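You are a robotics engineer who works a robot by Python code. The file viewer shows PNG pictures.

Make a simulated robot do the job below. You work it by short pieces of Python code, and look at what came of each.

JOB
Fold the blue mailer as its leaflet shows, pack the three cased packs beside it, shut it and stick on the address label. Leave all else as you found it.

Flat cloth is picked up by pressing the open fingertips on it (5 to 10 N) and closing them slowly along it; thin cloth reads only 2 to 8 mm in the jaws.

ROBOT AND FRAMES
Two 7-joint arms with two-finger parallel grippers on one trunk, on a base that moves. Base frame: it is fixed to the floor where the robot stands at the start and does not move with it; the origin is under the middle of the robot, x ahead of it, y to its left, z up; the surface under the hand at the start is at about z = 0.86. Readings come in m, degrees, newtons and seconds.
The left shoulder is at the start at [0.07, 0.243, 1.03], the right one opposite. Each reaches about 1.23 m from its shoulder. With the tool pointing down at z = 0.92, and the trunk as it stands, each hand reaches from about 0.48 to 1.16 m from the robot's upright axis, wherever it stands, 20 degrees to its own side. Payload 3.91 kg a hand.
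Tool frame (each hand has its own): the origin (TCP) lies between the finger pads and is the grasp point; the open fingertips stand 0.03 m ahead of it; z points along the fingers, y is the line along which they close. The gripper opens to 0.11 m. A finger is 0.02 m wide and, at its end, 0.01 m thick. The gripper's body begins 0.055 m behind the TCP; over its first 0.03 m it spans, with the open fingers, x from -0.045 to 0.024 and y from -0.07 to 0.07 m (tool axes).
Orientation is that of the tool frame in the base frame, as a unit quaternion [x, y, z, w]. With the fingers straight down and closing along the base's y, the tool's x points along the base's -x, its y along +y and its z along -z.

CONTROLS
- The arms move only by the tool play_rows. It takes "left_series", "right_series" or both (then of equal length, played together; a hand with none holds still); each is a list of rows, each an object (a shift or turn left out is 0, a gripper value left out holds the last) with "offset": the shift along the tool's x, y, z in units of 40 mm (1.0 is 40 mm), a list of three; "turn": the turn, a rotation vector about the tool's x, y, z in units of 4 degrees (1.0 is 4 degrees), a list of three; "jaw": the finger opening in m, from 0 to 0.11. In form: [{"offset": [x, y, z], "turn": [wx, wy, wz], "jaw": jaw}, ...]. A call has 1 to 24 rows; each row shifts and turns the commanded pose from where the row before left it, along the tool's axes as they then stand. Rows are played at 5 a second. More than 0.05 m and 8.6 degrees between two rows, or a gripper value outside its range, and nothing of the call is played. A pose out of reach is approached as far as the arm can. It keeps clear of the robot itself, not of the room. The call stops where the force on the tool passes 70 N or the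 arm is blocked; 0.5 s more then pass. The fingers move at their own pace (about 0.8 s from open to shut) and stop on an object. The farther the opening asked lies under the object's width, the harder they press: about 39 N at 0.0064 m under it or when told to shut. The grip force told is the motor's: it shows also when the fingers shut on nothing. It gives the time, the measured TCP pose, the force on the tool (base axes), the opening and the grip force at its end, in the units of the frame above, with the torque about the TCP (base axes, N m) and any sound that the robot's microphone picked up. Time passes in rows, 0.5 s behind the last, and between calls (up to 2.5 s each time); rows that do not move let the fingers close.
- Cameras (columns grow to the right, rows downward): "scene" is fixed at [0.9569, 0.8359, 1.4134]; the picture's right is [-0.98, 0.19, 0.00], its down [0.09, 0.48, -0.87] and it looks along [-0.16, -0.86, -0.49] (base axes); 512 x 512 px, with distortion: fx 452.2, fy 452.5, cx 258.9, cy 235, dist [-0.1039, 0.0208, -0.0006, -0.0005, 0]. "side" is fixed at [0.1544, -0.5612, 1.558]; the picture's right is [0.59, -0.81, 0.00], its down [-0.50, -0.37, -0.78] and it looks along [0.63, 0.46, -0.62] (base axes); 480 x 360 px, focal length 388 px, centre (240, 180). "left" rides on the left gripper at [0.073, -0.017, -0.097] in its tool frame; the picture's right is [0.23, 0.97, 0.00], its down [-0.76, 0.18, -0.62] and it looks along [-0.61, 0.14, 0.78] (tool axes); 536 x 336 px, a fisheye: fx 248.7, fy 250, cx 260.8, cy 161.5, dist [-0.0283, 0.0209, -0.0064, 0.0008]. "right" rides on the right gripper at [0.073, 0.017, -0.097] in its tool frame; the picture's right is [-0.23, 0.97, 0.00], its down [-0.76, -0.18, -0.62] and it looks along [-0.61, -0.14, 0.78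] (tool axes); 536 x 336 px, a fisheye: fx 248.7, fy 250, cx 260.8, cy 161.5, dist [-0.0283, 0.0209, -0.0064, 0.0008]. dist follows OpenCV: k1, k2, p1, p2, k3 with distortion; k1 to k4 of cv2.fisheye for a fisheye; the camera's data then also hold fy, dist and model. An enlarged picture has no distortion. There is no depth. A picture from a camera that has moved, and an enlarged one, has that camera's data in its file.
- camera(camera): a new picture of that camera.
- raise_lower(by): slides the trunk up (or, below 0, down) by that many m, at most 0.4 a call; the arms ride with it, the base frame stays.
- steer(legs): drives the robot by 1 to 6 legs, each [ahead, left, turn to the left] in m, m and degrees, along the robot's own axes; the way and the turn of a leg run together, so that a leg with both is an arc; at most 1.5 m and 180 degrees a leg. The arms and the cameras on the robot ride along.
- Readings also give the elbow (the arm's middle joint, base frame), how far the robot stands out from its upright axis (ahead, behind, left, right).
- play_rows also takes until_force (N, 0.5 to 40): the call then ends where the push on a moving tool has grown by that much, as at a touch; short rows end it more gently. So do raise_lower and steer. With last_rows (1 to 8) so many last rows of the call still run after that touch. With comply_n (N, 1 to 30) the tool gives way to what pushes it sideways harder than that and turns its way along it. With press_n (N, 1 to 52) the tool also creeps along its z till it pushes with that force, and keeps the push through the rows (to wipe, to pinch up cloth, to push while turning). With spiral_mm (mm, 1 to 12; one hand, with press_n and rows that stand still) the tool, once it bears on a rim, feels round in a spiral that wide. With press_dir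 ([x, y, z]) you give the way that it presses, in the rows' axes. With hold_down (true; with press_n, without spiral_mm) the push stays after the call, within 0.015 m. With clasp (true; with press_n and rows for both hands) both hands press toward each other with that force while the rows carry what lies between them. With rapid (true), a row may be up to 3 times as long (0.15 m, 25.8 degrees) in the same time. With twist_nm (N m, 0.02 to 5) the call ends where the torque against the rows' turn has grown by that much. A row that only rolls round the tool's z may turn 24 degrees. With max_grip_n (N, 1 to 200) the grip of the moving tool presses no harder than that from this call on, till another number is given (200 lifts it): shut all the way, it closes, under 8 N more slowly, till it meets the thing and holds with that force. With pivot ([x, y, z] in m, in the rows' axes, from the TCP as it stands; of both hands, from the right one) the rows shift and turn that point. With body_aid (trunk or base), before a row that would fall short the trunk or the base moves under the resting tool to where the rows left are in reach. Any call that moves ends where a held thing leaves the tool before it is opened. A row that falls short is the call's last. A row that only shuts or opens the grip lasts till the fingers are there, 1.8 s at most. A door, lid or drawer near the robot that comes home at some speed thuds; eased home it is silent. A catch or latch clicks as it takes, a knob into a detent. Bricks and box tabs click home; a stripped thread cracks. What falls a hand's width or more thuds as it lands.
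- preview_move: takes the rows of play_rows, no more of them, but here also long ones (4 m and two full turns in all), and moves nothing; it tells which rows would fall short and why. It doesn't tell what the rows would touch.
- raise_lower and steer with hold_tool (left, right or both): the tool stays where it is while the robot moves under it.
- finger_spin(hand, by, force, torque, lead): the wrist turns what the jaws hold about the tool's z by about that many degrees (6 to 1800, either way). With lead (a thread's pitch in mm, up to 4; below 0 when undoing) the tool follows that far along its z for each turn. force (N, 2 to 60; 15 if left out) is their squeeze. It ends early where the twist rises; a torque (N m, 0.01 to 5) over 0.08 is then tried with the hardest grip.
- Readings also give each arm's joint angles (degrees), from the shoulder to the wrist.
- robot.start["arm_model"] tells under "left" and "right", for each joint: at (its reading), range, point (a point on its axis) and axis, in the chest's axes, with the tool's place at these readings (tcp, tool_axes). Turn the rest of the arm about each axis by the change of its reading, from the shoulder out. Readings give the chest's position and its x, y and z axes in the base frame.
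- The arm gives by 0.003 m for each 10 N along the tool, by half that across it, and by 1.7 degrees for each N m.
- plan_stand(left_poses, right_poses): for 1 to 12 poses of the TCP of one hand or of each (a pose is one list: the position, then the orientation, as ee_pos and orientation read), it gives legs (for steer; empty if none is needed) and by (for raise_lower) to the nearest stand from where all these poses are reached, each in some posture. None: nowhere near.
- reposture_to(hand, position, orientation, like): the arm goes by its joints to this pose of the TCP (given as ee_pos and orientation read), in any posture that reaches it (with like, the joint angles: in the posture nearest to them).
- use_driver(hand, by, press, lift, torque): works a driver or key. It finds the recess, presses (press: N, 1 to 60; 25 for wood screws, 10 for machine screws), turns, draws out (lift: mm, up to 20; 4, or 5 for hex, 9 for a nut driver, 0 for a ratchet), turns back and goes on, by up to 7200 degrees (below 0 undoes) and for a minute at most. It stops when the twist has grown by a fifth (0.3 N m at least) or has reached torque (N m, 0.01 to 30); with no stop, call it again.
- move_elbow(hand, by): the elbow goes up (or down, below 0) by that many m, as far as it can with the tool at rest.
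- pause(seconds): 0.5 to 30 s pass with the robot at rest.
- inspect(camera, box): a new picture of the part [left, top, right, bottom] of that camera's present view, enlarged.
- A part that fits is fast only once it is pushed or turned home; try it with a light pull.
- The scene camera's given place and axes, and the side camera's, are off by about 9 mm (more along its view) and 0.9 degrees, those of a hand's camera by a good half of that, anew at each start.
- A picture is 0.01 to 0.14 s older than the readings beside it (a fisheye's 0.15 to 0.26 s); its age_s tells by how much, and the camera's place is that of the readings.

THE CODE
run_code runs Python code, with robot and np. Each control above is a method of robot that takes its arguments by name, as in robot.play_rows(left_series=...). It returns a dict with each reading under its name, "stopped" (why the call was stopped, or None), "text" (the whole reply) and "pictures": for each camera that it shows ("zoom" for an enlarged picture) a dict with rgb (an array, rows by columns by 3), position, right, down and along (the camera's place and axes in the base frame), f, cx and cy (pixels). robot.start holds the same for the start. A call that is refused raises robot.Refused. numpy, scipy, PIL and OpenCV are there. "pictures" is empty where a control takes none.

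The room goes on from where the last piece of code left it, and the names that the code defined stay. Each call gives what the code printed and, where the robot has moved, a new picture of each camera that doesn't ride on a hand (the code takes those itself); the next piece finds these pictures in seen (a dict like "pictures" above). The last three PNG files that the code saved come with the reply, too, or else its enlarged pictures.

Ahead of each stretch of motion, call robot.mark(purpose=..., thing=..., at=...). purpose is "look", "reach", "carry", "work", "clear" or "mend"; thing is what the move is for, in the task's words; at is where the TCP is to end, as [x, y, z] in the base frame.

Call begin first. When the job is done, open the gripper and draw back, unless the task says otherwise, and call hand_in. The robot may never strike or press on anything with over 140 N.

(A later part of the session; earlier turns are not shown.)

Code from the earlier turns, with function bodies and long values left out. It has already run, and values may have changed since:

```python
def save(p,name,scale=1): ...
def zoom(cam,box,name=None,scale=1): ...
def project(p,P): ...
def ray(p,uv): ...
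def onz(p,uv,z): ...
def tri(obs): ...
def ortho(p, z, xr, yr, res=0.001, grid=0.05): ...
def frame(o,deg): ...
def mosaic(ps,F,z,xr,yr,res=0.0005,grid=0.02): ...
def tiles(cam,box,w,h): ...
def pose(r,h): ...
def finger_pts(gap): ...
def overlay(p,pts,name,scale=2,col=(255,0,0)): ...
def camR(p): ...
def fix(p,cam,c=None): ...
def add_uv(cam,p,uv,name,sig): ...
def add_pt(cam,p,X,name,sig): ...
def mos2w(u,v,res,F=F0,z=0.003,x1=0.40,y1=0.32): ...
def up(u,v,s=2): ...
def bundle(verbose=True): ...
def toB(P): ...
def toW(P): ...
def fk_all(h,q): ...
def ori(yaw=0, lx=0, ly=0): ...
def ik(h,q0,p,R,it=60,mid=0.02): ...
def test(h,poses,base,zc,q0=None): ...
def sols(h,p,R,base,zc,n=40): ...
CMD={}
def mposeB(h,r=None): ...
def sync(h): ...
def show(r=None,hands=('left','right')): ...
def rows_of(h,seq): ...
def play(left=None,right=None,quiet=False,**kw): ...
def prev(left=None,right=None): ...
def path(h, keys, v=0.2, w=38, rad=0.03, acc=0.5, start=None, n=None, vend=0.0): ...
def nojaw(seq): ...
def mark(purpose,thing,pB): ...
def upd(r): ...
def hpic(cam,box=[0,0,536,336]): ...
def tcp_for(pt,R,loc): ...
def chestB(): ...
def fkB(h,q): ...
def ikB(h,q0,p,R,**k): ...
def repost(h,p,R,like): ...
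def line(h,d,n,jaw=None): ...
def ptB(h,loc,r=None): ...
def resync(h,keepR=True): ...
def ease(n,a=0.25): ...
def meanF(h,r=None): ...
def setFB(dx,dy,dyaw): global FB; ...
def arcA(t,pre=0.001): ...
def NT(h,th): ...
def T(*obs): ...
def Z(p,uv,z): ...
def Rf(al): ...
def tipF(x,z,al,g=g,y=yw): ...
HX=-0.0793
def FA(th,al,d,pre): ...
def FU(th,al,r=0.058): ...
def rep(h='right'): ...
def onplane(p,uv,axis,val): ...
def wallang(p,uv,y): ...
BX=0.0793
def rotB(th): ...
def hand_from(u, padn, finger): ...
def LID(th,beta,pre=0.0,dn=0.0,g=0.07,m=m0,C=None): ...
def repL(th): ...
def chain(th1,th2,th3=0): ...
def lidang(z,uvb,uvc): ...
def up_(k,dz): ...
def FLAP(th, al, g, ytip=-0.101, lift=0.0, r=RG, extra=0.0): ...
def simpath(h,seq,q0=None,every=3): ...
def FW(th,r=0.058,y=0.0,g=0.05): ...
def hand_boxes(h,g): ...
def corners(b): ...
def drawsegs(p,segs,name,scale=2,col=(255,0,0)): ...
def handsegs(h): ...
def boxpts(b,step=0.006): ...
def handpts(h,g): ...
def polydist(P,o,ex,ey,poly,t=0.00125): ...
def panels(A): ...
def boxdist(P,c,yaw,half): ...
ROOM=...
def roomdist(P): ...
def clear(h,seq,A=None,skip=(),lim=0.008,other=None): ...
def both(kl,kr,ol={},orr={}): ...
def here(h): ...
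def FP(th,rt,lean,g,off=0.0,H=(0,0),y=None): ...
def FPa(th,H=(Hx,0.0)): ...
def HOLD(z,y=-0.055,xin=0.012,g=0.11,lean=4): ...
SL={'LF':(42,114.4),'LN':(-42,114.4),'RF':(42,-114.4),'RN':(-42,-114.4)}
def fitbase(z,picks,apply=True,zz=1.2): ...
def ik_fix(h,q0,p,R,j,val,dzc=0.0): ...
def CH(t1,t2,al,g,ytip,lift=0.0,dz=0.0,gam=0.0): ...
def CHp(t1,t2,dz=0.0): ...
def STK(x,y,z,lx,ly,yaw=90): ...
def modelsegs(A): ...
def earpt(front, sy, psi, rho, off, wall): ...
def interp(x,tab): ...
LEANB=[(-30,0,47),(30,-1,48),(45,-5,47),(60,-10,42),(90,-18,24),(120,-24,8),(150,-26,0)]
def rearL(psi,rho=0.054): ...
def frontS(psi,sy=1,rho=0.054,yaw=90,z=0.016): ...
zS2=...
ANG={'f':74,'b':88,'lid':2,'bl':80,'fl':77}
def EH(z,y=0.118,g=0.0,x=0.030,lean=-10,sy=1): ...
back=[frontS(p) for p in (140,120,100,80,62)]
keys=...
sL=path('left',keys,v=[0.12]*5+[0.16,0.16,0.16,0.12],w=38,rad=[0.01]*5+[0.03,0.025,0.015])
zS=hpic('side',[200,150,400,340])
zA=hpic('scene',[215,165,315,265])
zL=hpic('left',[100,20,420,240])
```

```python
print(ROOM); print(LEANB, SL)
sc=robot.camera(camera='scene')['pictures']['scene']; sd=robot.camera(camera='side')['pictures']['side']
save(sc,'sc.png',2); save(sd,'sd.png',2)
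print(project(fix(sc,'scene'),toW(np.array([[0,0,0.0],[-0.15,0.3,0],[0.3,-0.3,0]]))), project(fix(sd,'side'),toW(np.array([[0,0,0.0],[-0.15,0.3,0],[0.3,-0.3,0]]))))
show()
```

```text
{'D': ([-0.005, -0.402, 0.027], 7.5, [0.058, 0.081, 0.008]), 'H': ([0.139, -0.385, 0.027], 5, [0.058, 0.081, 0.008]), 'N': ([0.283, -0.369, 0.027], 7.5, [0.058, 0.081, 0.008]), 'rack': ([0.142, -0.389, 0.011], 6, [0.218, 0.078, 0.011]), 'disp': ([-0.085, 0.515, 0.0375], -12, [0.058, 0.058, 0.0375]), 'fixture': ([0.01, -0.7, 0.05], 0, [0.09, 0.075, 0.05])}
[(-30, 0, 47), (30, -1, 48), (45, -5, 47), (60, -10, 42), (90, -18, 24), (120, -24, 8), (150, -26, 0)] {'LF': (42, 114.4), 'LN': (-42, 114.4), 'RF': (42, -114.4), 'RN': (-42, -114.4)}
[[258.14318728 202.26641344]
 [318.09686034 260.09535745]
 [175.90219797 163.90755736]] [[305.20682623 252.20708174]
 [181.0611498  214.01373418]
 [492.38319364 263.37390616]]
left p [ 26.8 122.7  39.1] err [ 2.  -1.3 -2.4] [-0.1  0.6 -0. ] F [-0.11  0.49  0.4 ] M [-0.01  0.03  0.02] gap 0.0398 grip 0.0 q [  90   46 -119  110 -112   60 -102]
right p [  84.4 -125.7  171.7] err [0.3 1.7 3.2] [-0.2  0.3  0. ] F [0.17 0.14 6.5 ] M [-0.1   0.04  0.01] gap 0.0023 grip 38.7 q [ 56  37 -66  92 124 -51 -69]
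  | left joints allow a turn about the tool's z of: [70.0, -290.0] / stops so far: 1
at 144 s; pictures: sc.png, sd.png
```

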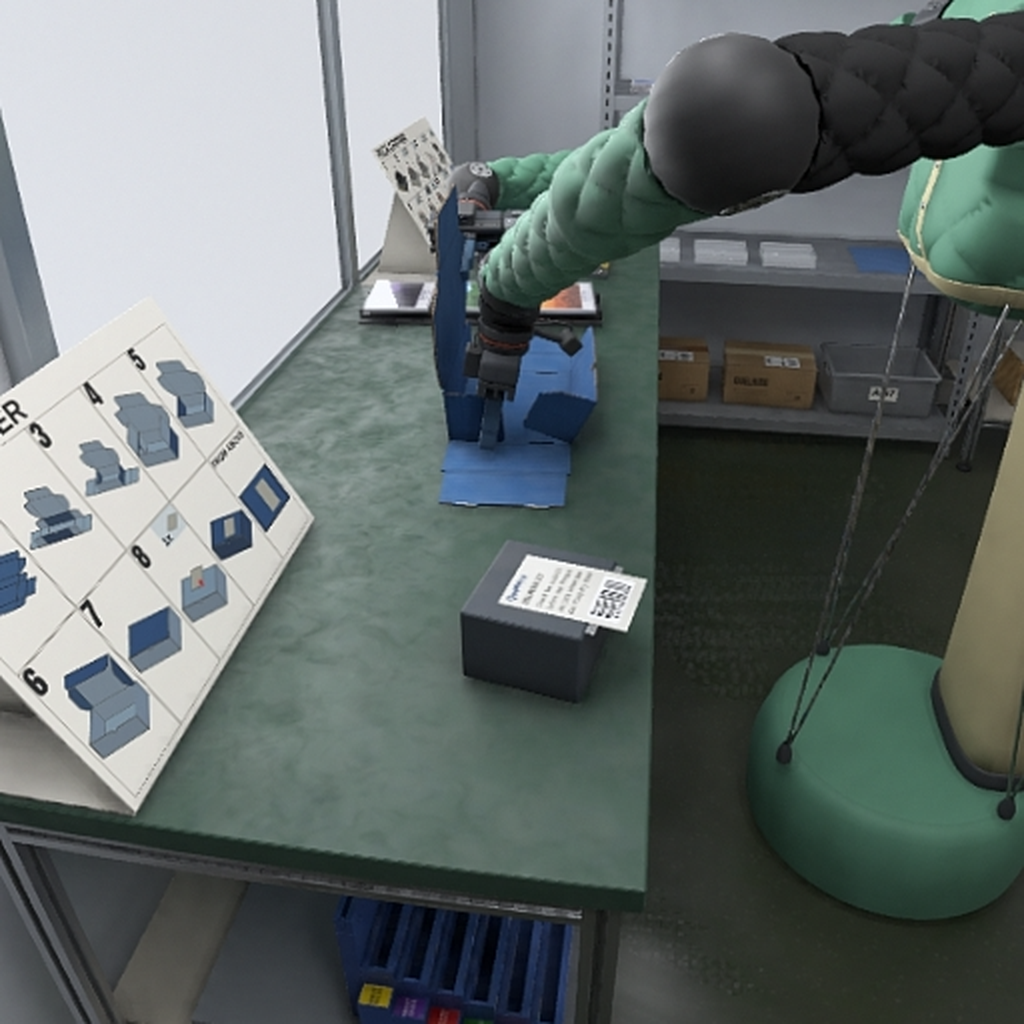

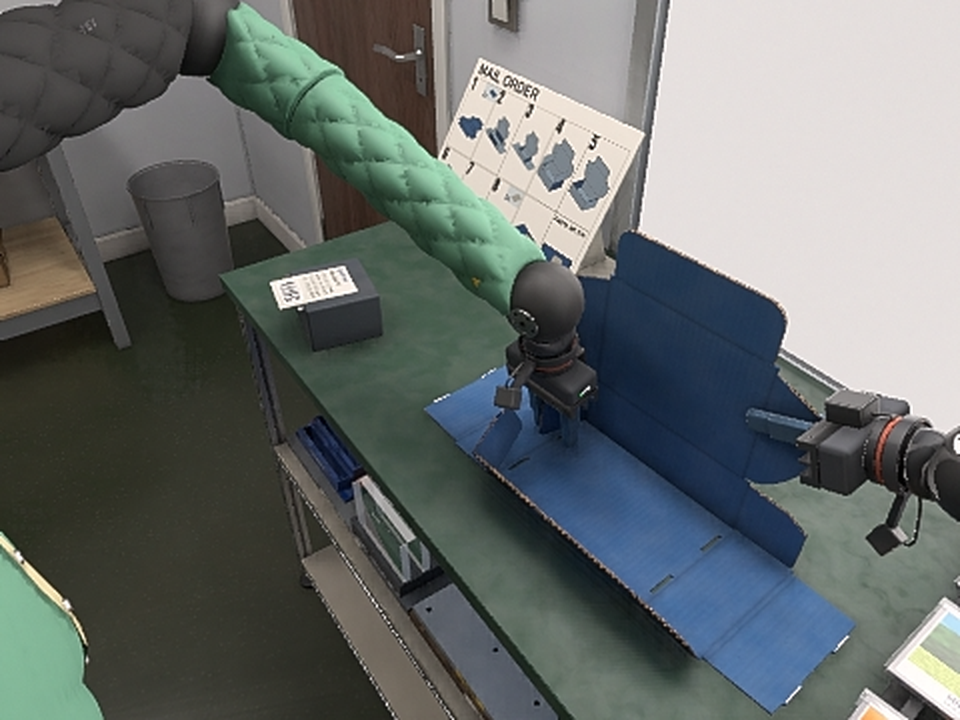

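```python
zA=hpic('scene',[205,150,315,260]); save(zA,'zA.png',2)
zS=hpic('side',[205,160,445,360]); save(zS,'zS.png',2)
print(zA['rgb'].shape,zS['rgb'].shape, HX,BX)
```

```text
(512, 512, 3) (360, 480, 3) -0.0793 0.0793
at 144 s; pictures: zA.png, zS.png
```

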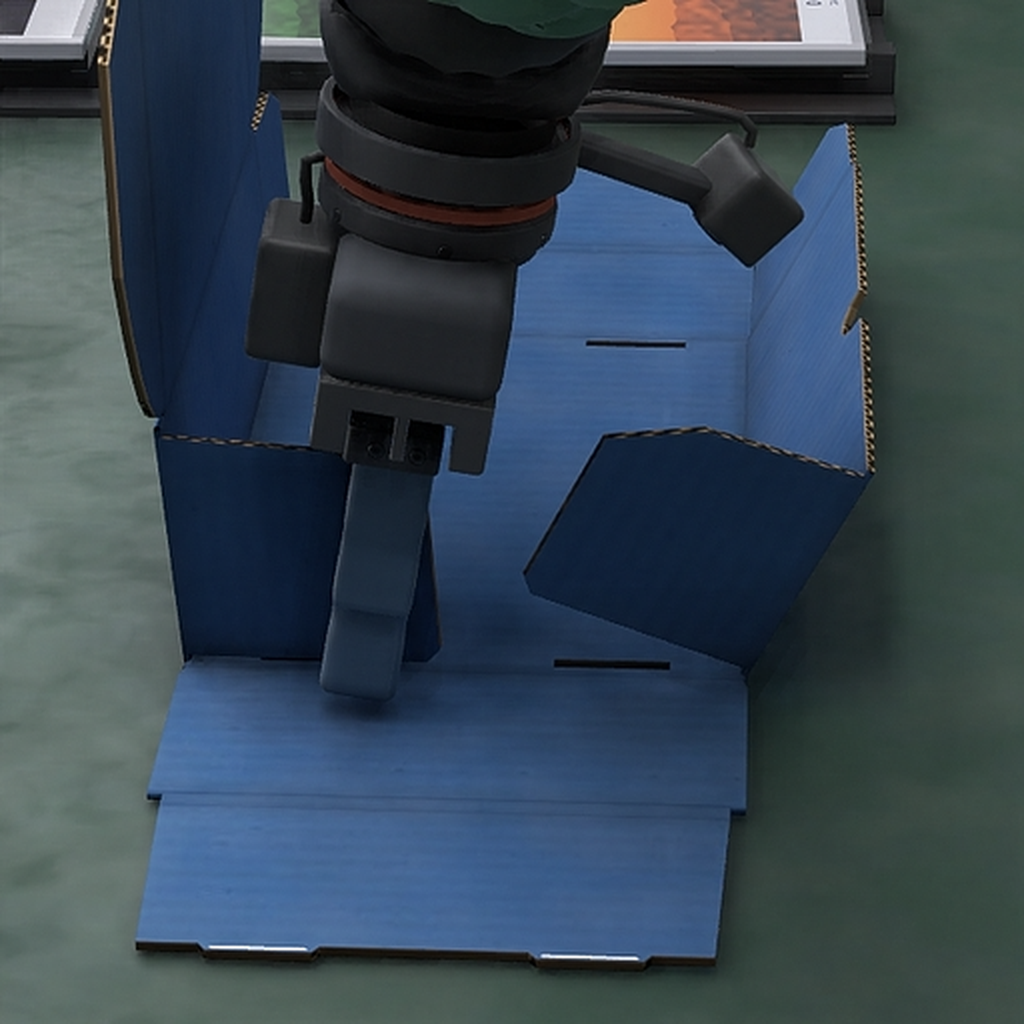

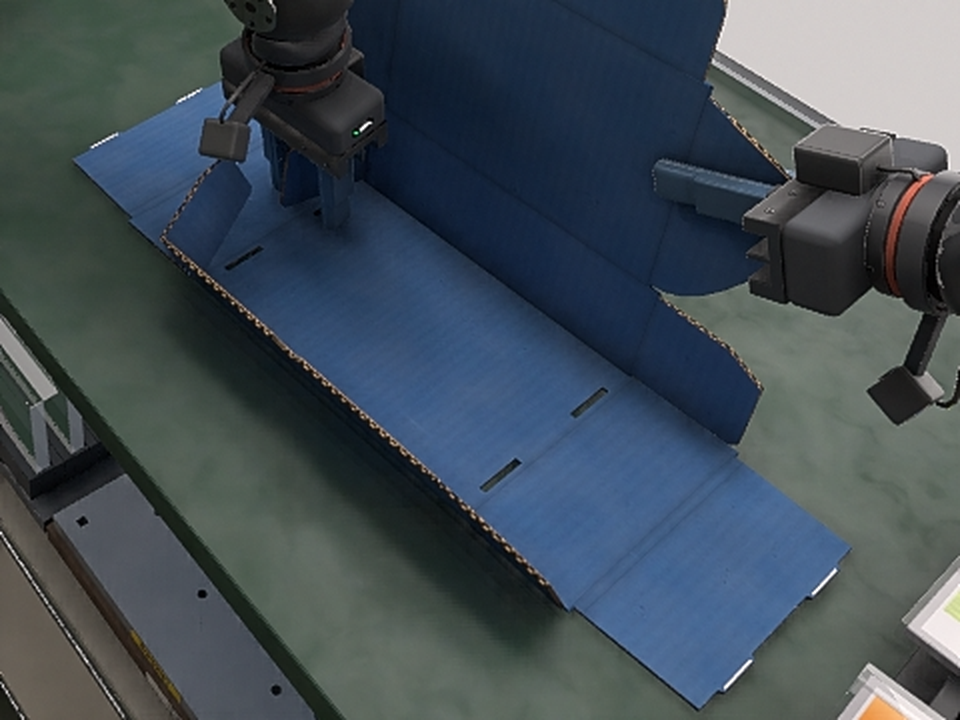

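```python
fitbase(zA,{'LN':(612,664),'RN':(636,344)},apply=False)
fitbase(zS,{'LN':(243,258),'RF':(589,403),'RN':(501,475)},apply=False)
print(wallang(zA,(868,473),0.118))
print(T((zA,(868,473)),(zS,(166,240))))
print('earTop',T((zA,(708,429)),(zS,(196,181))))
print('right front ear corner',T((zA,(846,125)),(zS,(545,580))), T((zA,(612,664)),(zS,(243,258))),T((zA,(636,344)),(zS,(501,475))))
hl=hpic('left'); save(hl,'hl.png',2)
hr=hpic('right'); save(hr,'hr.png',2)
```

```text
shift [1.7 2.8] -0.96 res 1.0
shift [1.8 3.6] -1.07 res 0.6
(array([-108.6,  118. ,   62.9]), np.float64(64.69975784671138), np.float64(0.06850338885773546))
(array([-107.8,  119.4,   64. ]), array([0.7, 0.7]))
earTop (array([-66. , 134.6,  81.8]), array([2.5, 2.5]))
right front ear corner (array([-110.4, -184.3,   51.7]), array([1.8, 1.8])) (array([-38.6, 118.8,   2.1]), array([0.2, 0.2])) (array([ -42. , -110.3,    1.1]), array([0.2, 0.2]))
at 144 s; pictures: hl.png, hr.png
```

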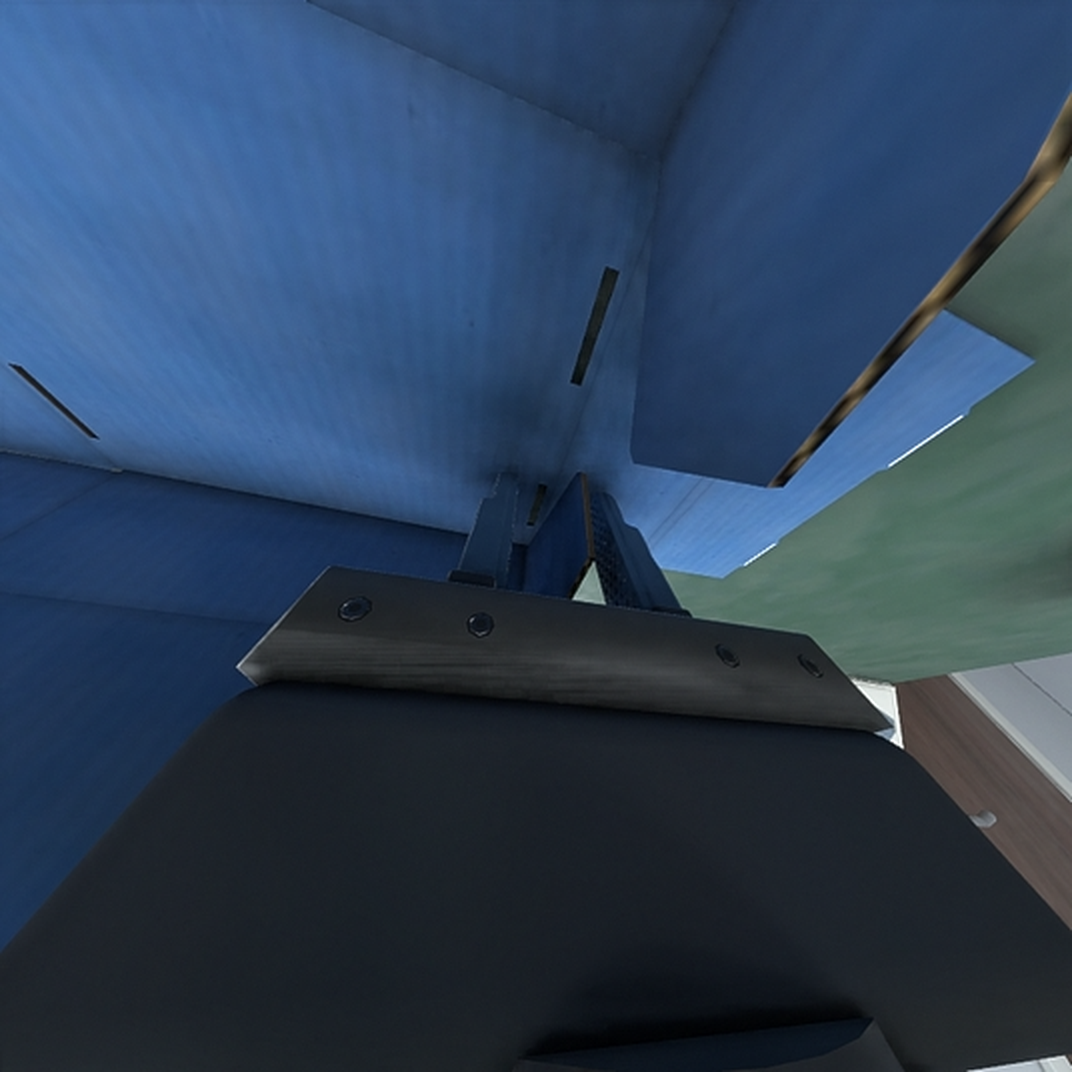

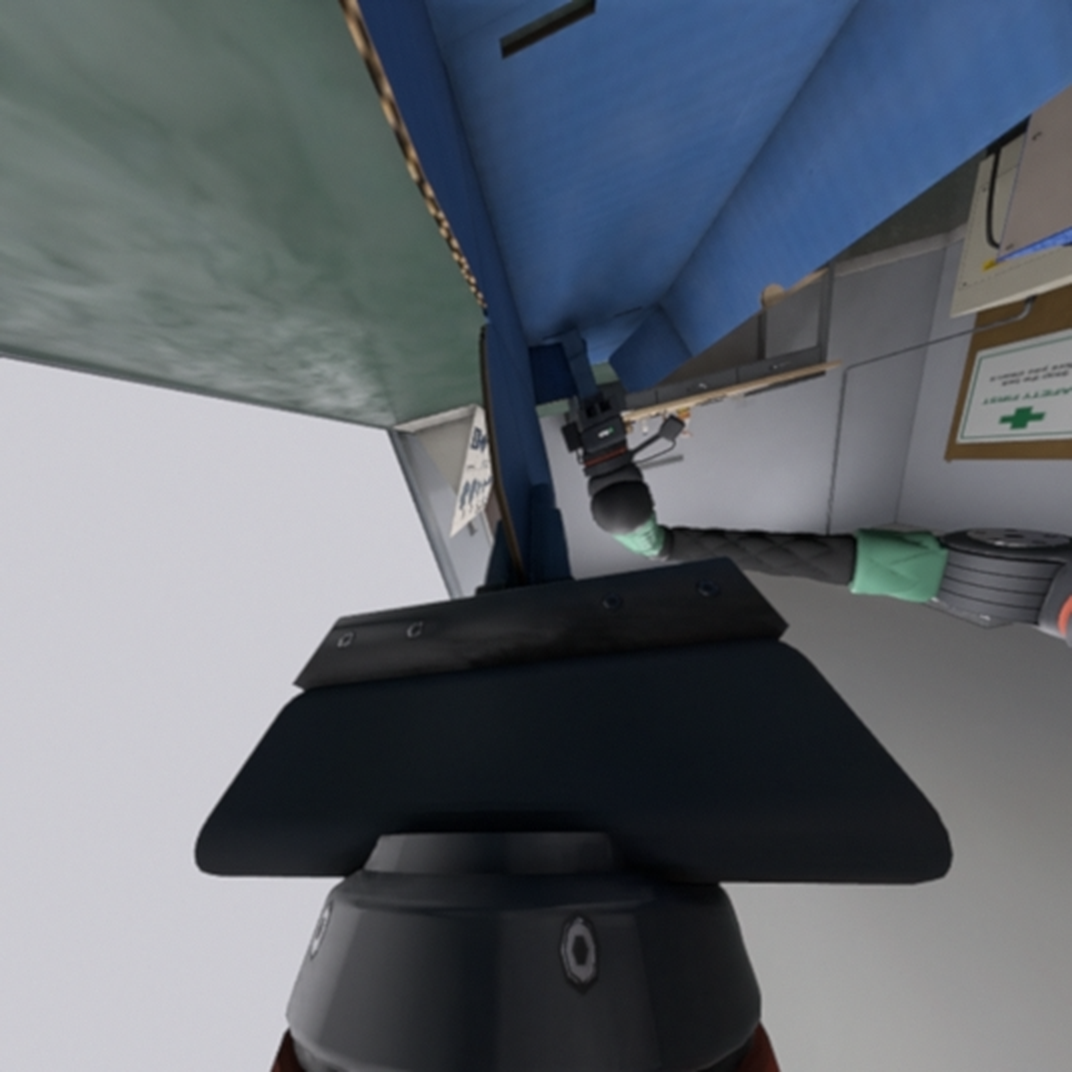

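```python
for uv in [(612,269),(577,384),(543,486),(532,524),(14,366),(95,436),(657,157)]:
    print(uv,Z(hl,uv,2.0))
fitbase(hl,{(-58,114.4):(612,269),(-26,114.4):(577,384),(26,114.4):(543,486),(26,-114.4):(14,366),(58,-114.4):(95,436)},apply=False,zz=2.0)
print(Z(hr,(503,47),2),Z(hr,(594,6),2))
print(T((hl,(777,486)),(zA,(604,437))),T((hl,(632,461)),(zA,(524,576))),T((hl,(583,474)),(zA,(440,650))))
```

```text
(612, 269) [-54.1 118.7   2. ]
(577, 384) [-21.2 118.9   2. ]
(543, 486) [ 31.3 117.5   2. ]
(532, 524) [ 62.  117.7   2. ]
(14, 366) [  26.6 -112.5    2. ]
(95, 436) [  57.4 -111.2    2. ]
(657, 157) [-74.8 121.3   2. ]
shift [2.3 3.5] -1.14 res 1.1
[  58.3 -110.3    2. ] [  26.8 -108.7    2. ]
(array([-35.6, 140.9,  83.3]), array([0.2, 0.2])) (array([-13.6, 138.5,  39.9]), array([0.6, 0.6])) (array([ 10.5, 132.7,  13.6]), array([1., 1.]))
at 144 s; pictures: none, as the robot has not moved
```

```python
setFB(0.0022,0.0034,-1.1); ANG.update(f=62,fl=76,bl=81)
show()
def PALM(x,z,y,g,lean=-32):
    R=ori(0,lean,0); return (tcp_for([x,y,z],R,[0.023,0,-0.057]),R,g)
def arcp(th,r=0.0758,a0=24.8): t=np.radians(a0-(90-th)); return HX+r*np.sin(t), 0.0003+r*np.cos(t)
keys=[PALM(-0.045,0.099,0.124,0.056,-24),PALM(-0.083,0.093,0.125,0.058),PALM(*arcp(62),0.125,0.058)]+[PALM(*arcp(t),y,0.058) for t,y in ((69,0.123),(76,0.121),(83,0.119),(90,0.118))]
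seq=path('left',keys,v=[0.08,0.08,0.05,0.04,0.04,0.04,0.03],w=25,rad=[0.02,0.008,0.004,0.004,0.004,0.004])
print(len(seq)); simpath('left',seq,every=2)
for s in seq: print(np.round((s[0]+s[1]@[0.023,0,-0.057])*1000,1),np.round((s[0]+s[1]@[0,0,0.03])*1000,1))
A=[dict(ANG,f=float(np.clip(np.interp((s[0]+s[1]@[0.023,0,-0.057])[0],[-0.083,-0.0475],[62,90]),62,90)) if i>len(seq)//2 else 62) for i,s in enumerate(seq)]
clear('left',seq,A); prev(left=seq)
```

```text
left p [ 22.3 119.8  39.1] err [ 2.1 -1.2 -2.4] [-0.1  0.6 -0. ] F [-0.12  0.48  0.4 ] M [-0.01  0.03  0.02] gap 0.0398 grip 0.0 q [  90   46 -119  110 -112   60 -102]
right p [  84.7 -127.5  171.7] err [0.3 1.7 3.2] [-0.2  0.3  0. ] F [0.17 0.15 6.5 ] M [-0.1   0.04  0.01] gap 0.0023 grip 38.7 q [ 56  37 -66  92 124 -51 -69]
  | left joints allow a turn about the tool's z of: [70.0, -290.0] / stops so far: 1
14
0 [ 19. 121.  43.] [  86   48 -114  110 -115   63 -103] err 0 0 elb [-0.2   0.53  0.44] wr [-0.02  0.12  0.23]
2 [  8. 123.  50.] [  80   51 -108  115 -127   66  -99] err 0 0 elb [-0.22  0.56  0.41] wr [-0.05  0.12  0.23]
4 [-15. 124.  57.] [  74   54 -104  120 -141   68  -94] err 0 0 elb [-0.25  0.58  0.39] wr [-0.1   0.12  0.22]
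6 [-34. 125.  46.] [  69   55 -101  123 -150   70  -91] err 0 0 elb [-0.26  0.58  0.36] wr [-0.13  0.13  0.21]
8 [-22. 123.  39.] [  67   54  -99  121 -150   70  -93] err 0 0 elb [-0.26  0.58  0.35] wr [-0.12  0.12  0.2 ]
10 [ -7. 119.  36.] [  67   53  -97  119 -149   70  -94] err 0 0 elb [-0.26  0.57  0.34] wr [-0.11  0.12  0.2 ]
12 [  1. 118.  33.] [  66   53  -97  118 -149   69  -95] err 0 0 elb [-0.26  0.57  0.34] wr [-0.1   0.12  0.19]
13 [  2. 118.  33.] [  66   53  -96  118 -149   69  -95] err 0 0 elb [-0.26  0.57  0.34] wr [-0.1   0.12  0.19]
[-14.6 120.6  94.1] [ 24.5 121.3  13.1]
[-21.4 121.3  95.4] [ 21.7 121.9  16.4]
[-32.2 122.5  97.1] [ 17.1 122.8  21.8]
[-44.4 123.6  97.4] [ 11.1 123.6  26.5]
[-61.9 124.4  96.4] [ -1.3 124.4  29.9]
[-80.  124.9  92. ] [-14.8 124.9  29.9]
[-83.3 125.   82.5] [-17.7 125.   21. ]
[-79.7 124.2  76. ] [-14.1 124.2  14.4]
[-72.1 122.5  75.6] [ -6.5 122.5  14. ]
[-64.5 120.9  74.5] [  1.1 120.9  12.9]
[-57.1 119.3  72.6] [  8.5 119.3  11.1]
[-51.7 118.5  70.8] [ 13.9 118.5   9.2]
[-48.6 118.1  69.5] [ 17.  118.1   7.9]
[-47.5 118.   69.1] [ 18.1 118.    7.5]
clear left {'base/tip': (np.float64(0.7), 13), 'earfl/rail': (np.float64(0.0), 11), 'outl/tip': (np.float64(0.7), 13), 'table/tip': (np.float64(2.7), 13)}
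preview: every row is in reach
at 144 s; pictures: scene, side
```

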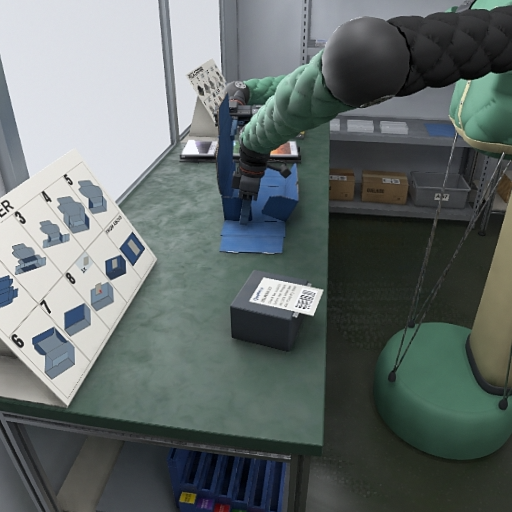

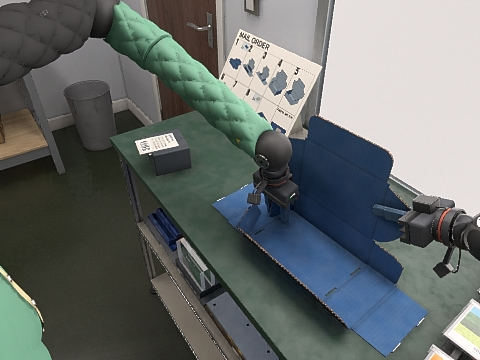

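```python
seq=[(p,R,0.058) for p,R,j in seq]
mark('work','mailer: left ears and front wall',seq[-1][0])
r=play(left=seq)
zA=hpic('scene',[205,150,315,260]); save(zA,'zA.png',2)
hl=hpic('left'); save(hl,'hl.png',2)
print(toB(r['left_elbow']))
```

```text
left p [  5.4 118.3  34.7] err [3.2 0.3 1.7] [-0.   1.3  0.1] F [-0.01  1.65  9.9 ] M [ 0.1   0.39 -0.01] gap 0.0584 grip 0.1 q [  87   49 -121  118 -145   62  -82]
right p [  84.8 -126.5  170.4] err [0.4 2.6 1.9] [-0.3  0.2  0.1] F [-0.52 -2.4   9.1 ] M [1.24 0.   0.14] gap 0.0024 grip 39.0 q [ 56  37 -66  92 124 -51 -68]
  | left joints allow a turn about the tool's z of: [110.0, -310.0] / stops so far: 1
[-0.20992724  0.54221158  0.4449    ]
at 147 s; pictures: scene, side, zA.png, hl.png
```

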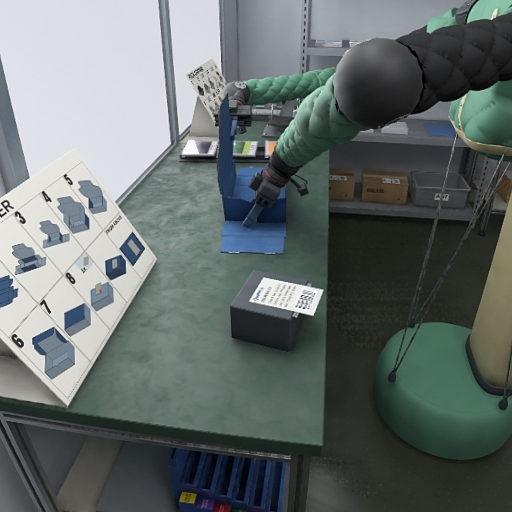

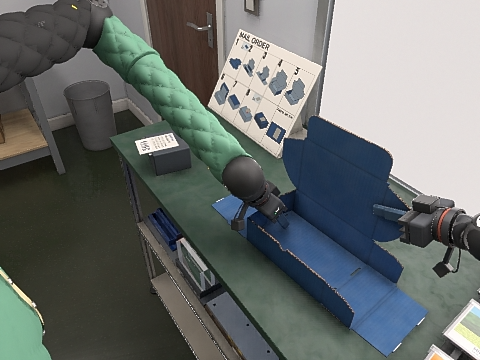

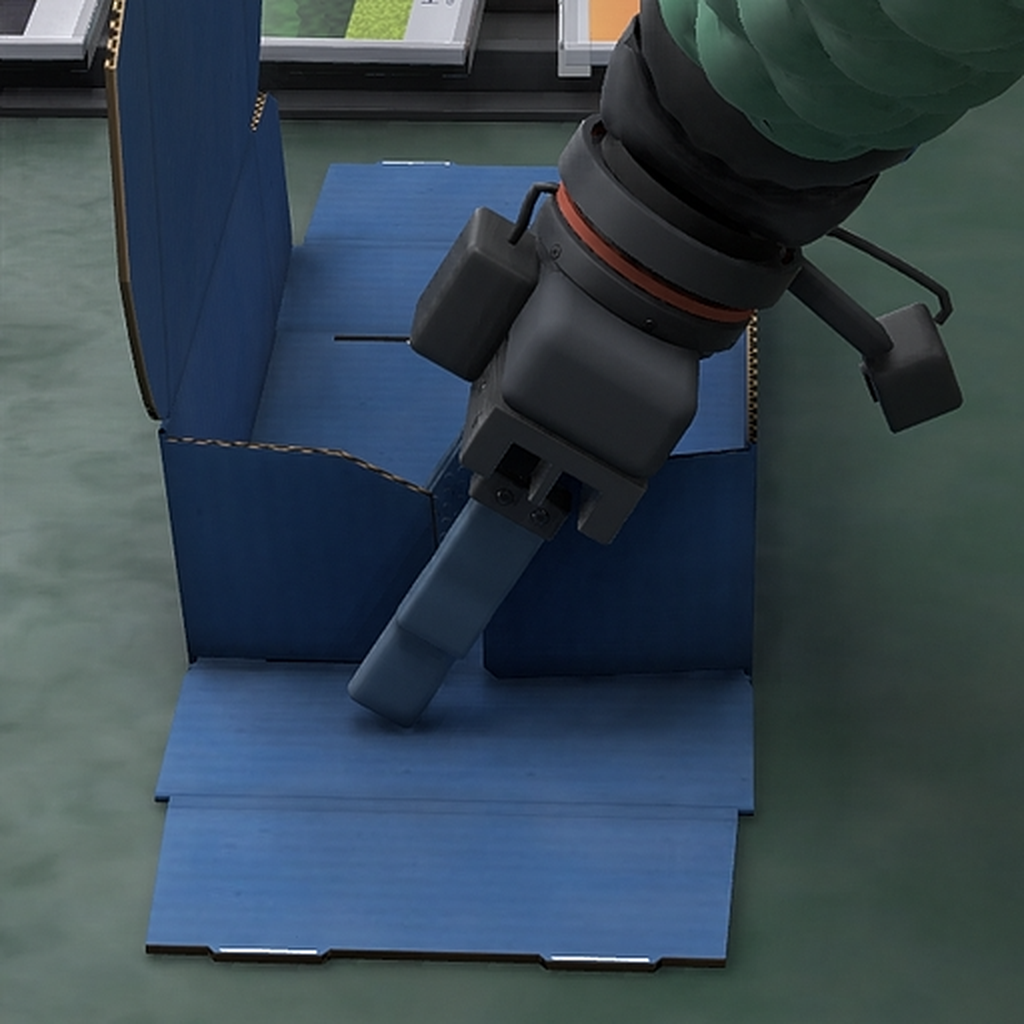

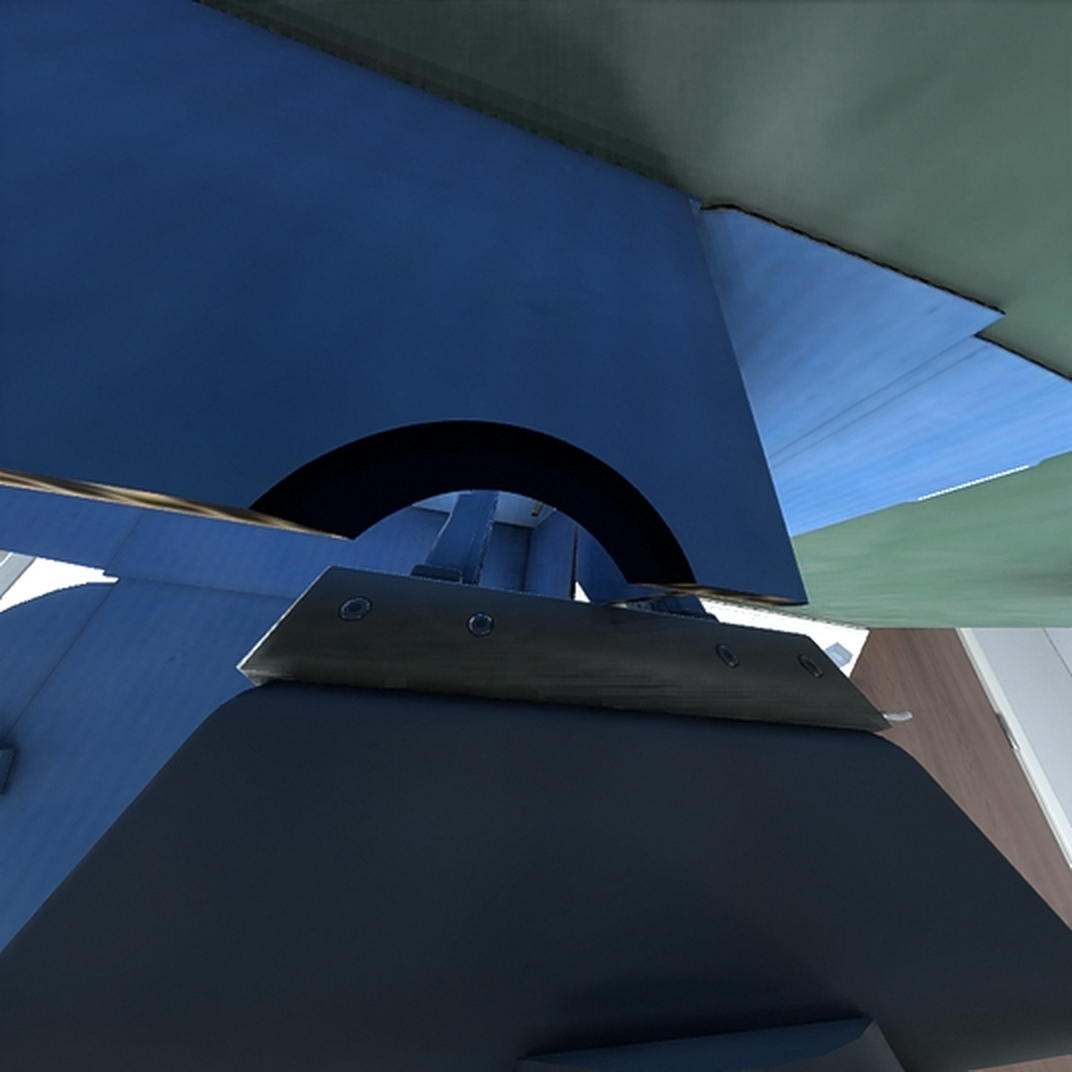

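```python
p,R=CMD['left']
mark('reach','mailer: left ears',p)
r=play(left=[(p,R,g) for g in (0.04,0.022,0.008,0.0,0.0)])
print(meanF('left'))
zA=hpic('scene',[205,150,315,260]); save(zA,'zA.png',2)
zS=hpic('side',[205,160,445,360]); save(zS,'zS.png',2)
hl=hpic('left',[180,200,400,336]); save(hl,'hl.png',2)
```

```text
left p [  4.5 116.3  34.6] err [ 2.3 -1.7  1.6] [-0.   0.8  0.2] F [ 5.42 -1.82 10.5 ] M [-0.    1.07  0.12] gap 0.0023 grip 39.3 q [  87   48 -121  119 -146   62  -82]
right p [  84.5 -126.8  170.2] err [0.1 2.3 1.7] [ 0.   0.3 -0.1] F [ 0.93 -2.03 10.  ] M [1.3  0.05 0.15] gap 0.0024 grip 39.0 q [ 56  37 -66  92 124 -51 -68]
  | left joints allow a turn about the tool's z of: [110.0, -310.0] / stops so far: 1
[ 2.12407453 -0.52355266  7.07      ]
at 149 s; pictures: scene, side, zA.png, zS.png, hl.png
```

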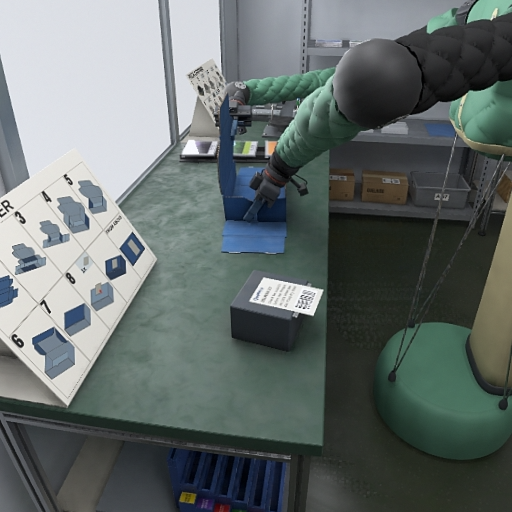

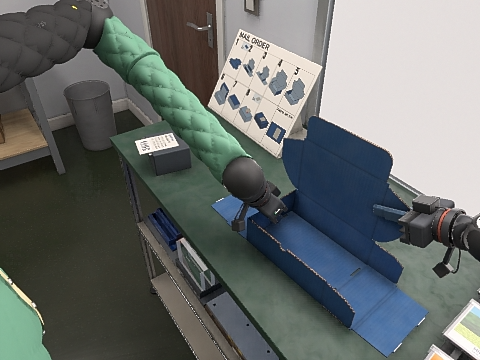

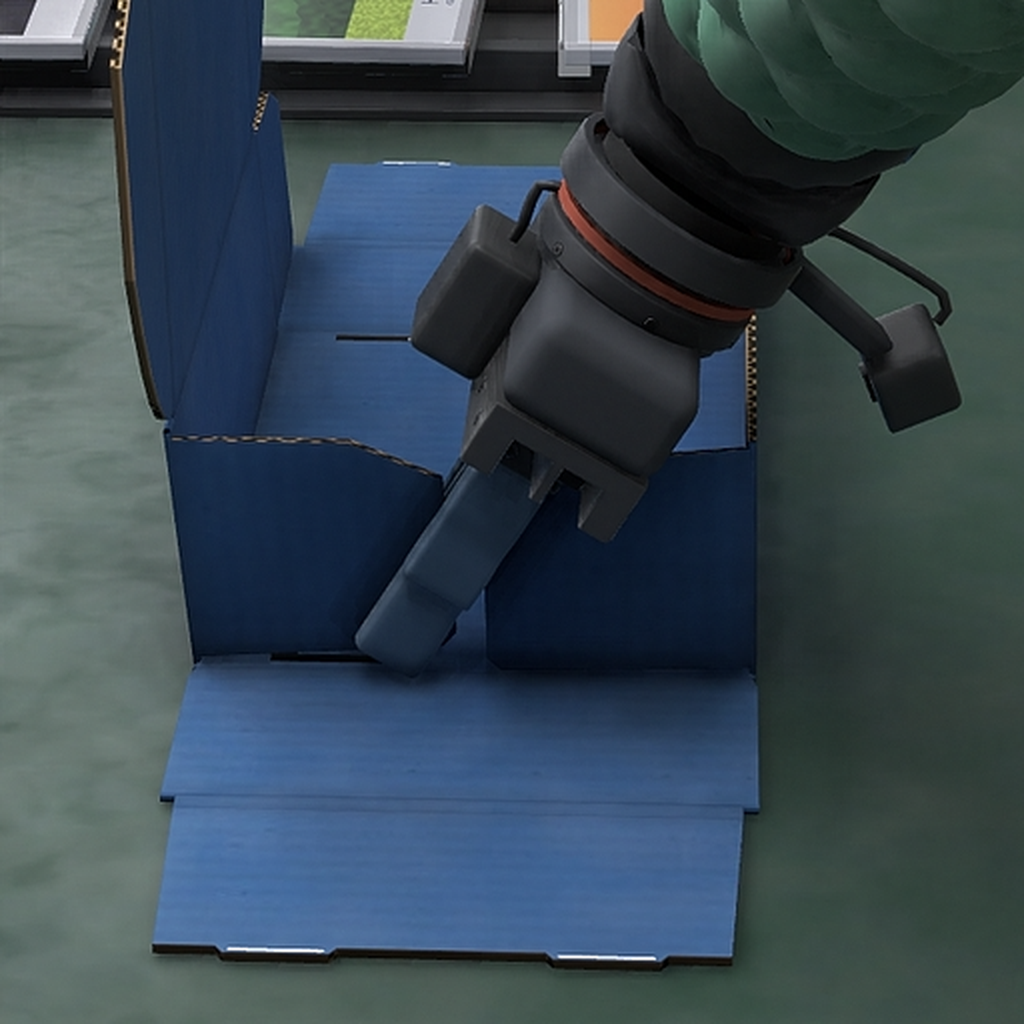

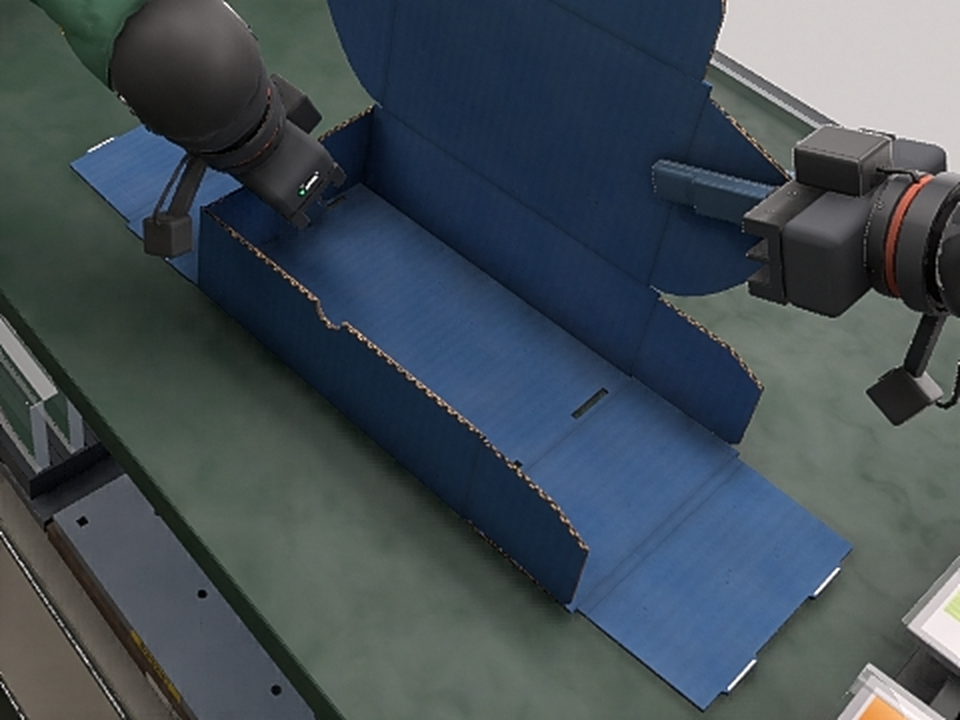

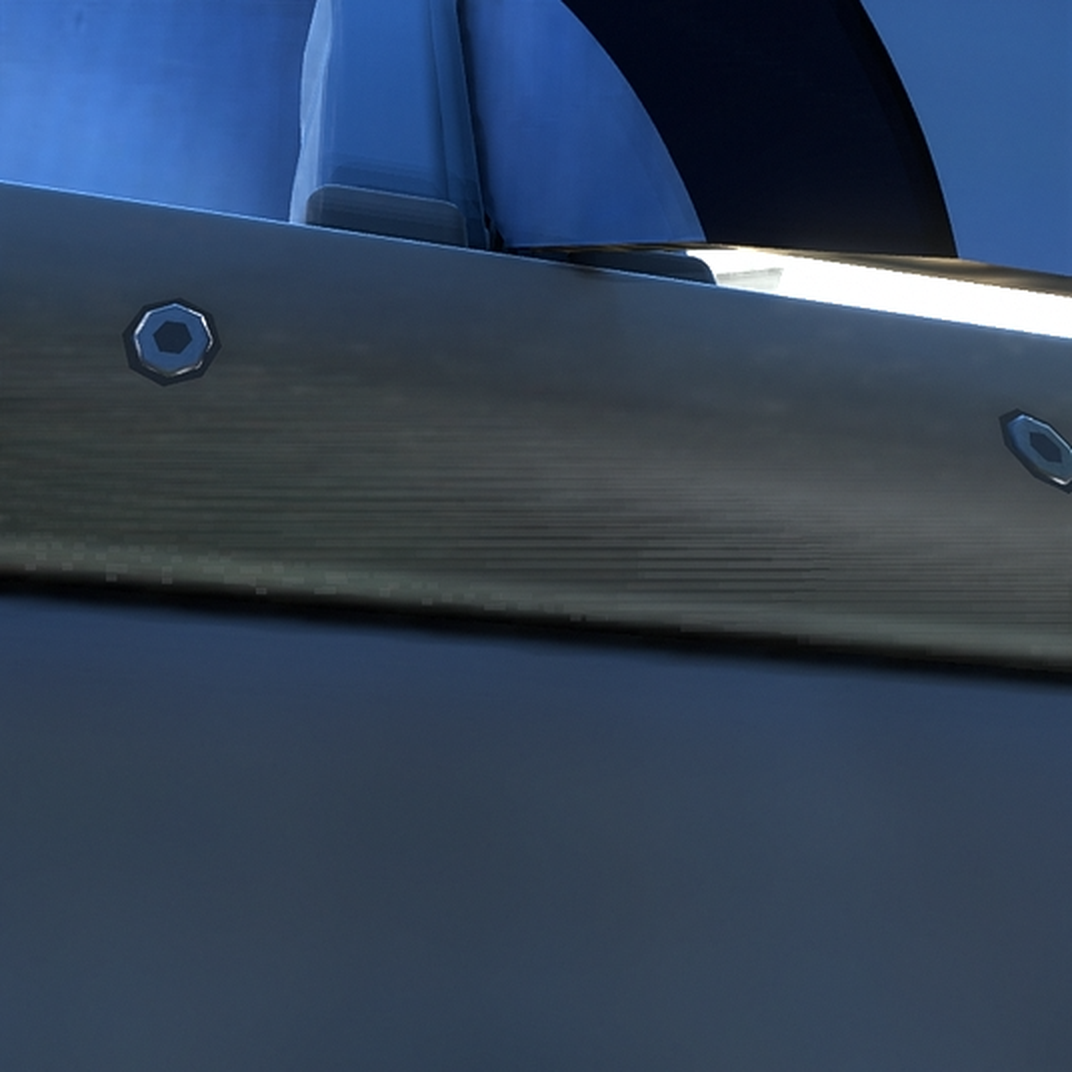

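```python
fitbase(zA,{(81,194):(162,798),(-81,194):(759,809),(73,268):(153,946),(-73,268):(733,959),(58,114.4):(271,657),(58,-114.4):(336,338)},apply=False,zz=2.0)
fitbase(zS,{'RF':(589,403),(73,-268):(851,548),(-73,-268):(704,708),(-73,268):(70,162)},apply=False,zz=2.0)
z1=hpic('scene',[250,185,300,235]); save(z1,'z1.png',2)
z2=hpic('side',[300,260,400,335]); save(z2,'z2.png',2)
hr=hpic('right',[60,0,536,200]); save(hr,'hr.png',2)
```

```text
shift [-2.2  2.3] 0.78 res 2.1
shift [-1.8 -1.6] 0.46 res 5.1
at 149 s; pictures: z1.png, z2.png, hr.png
```

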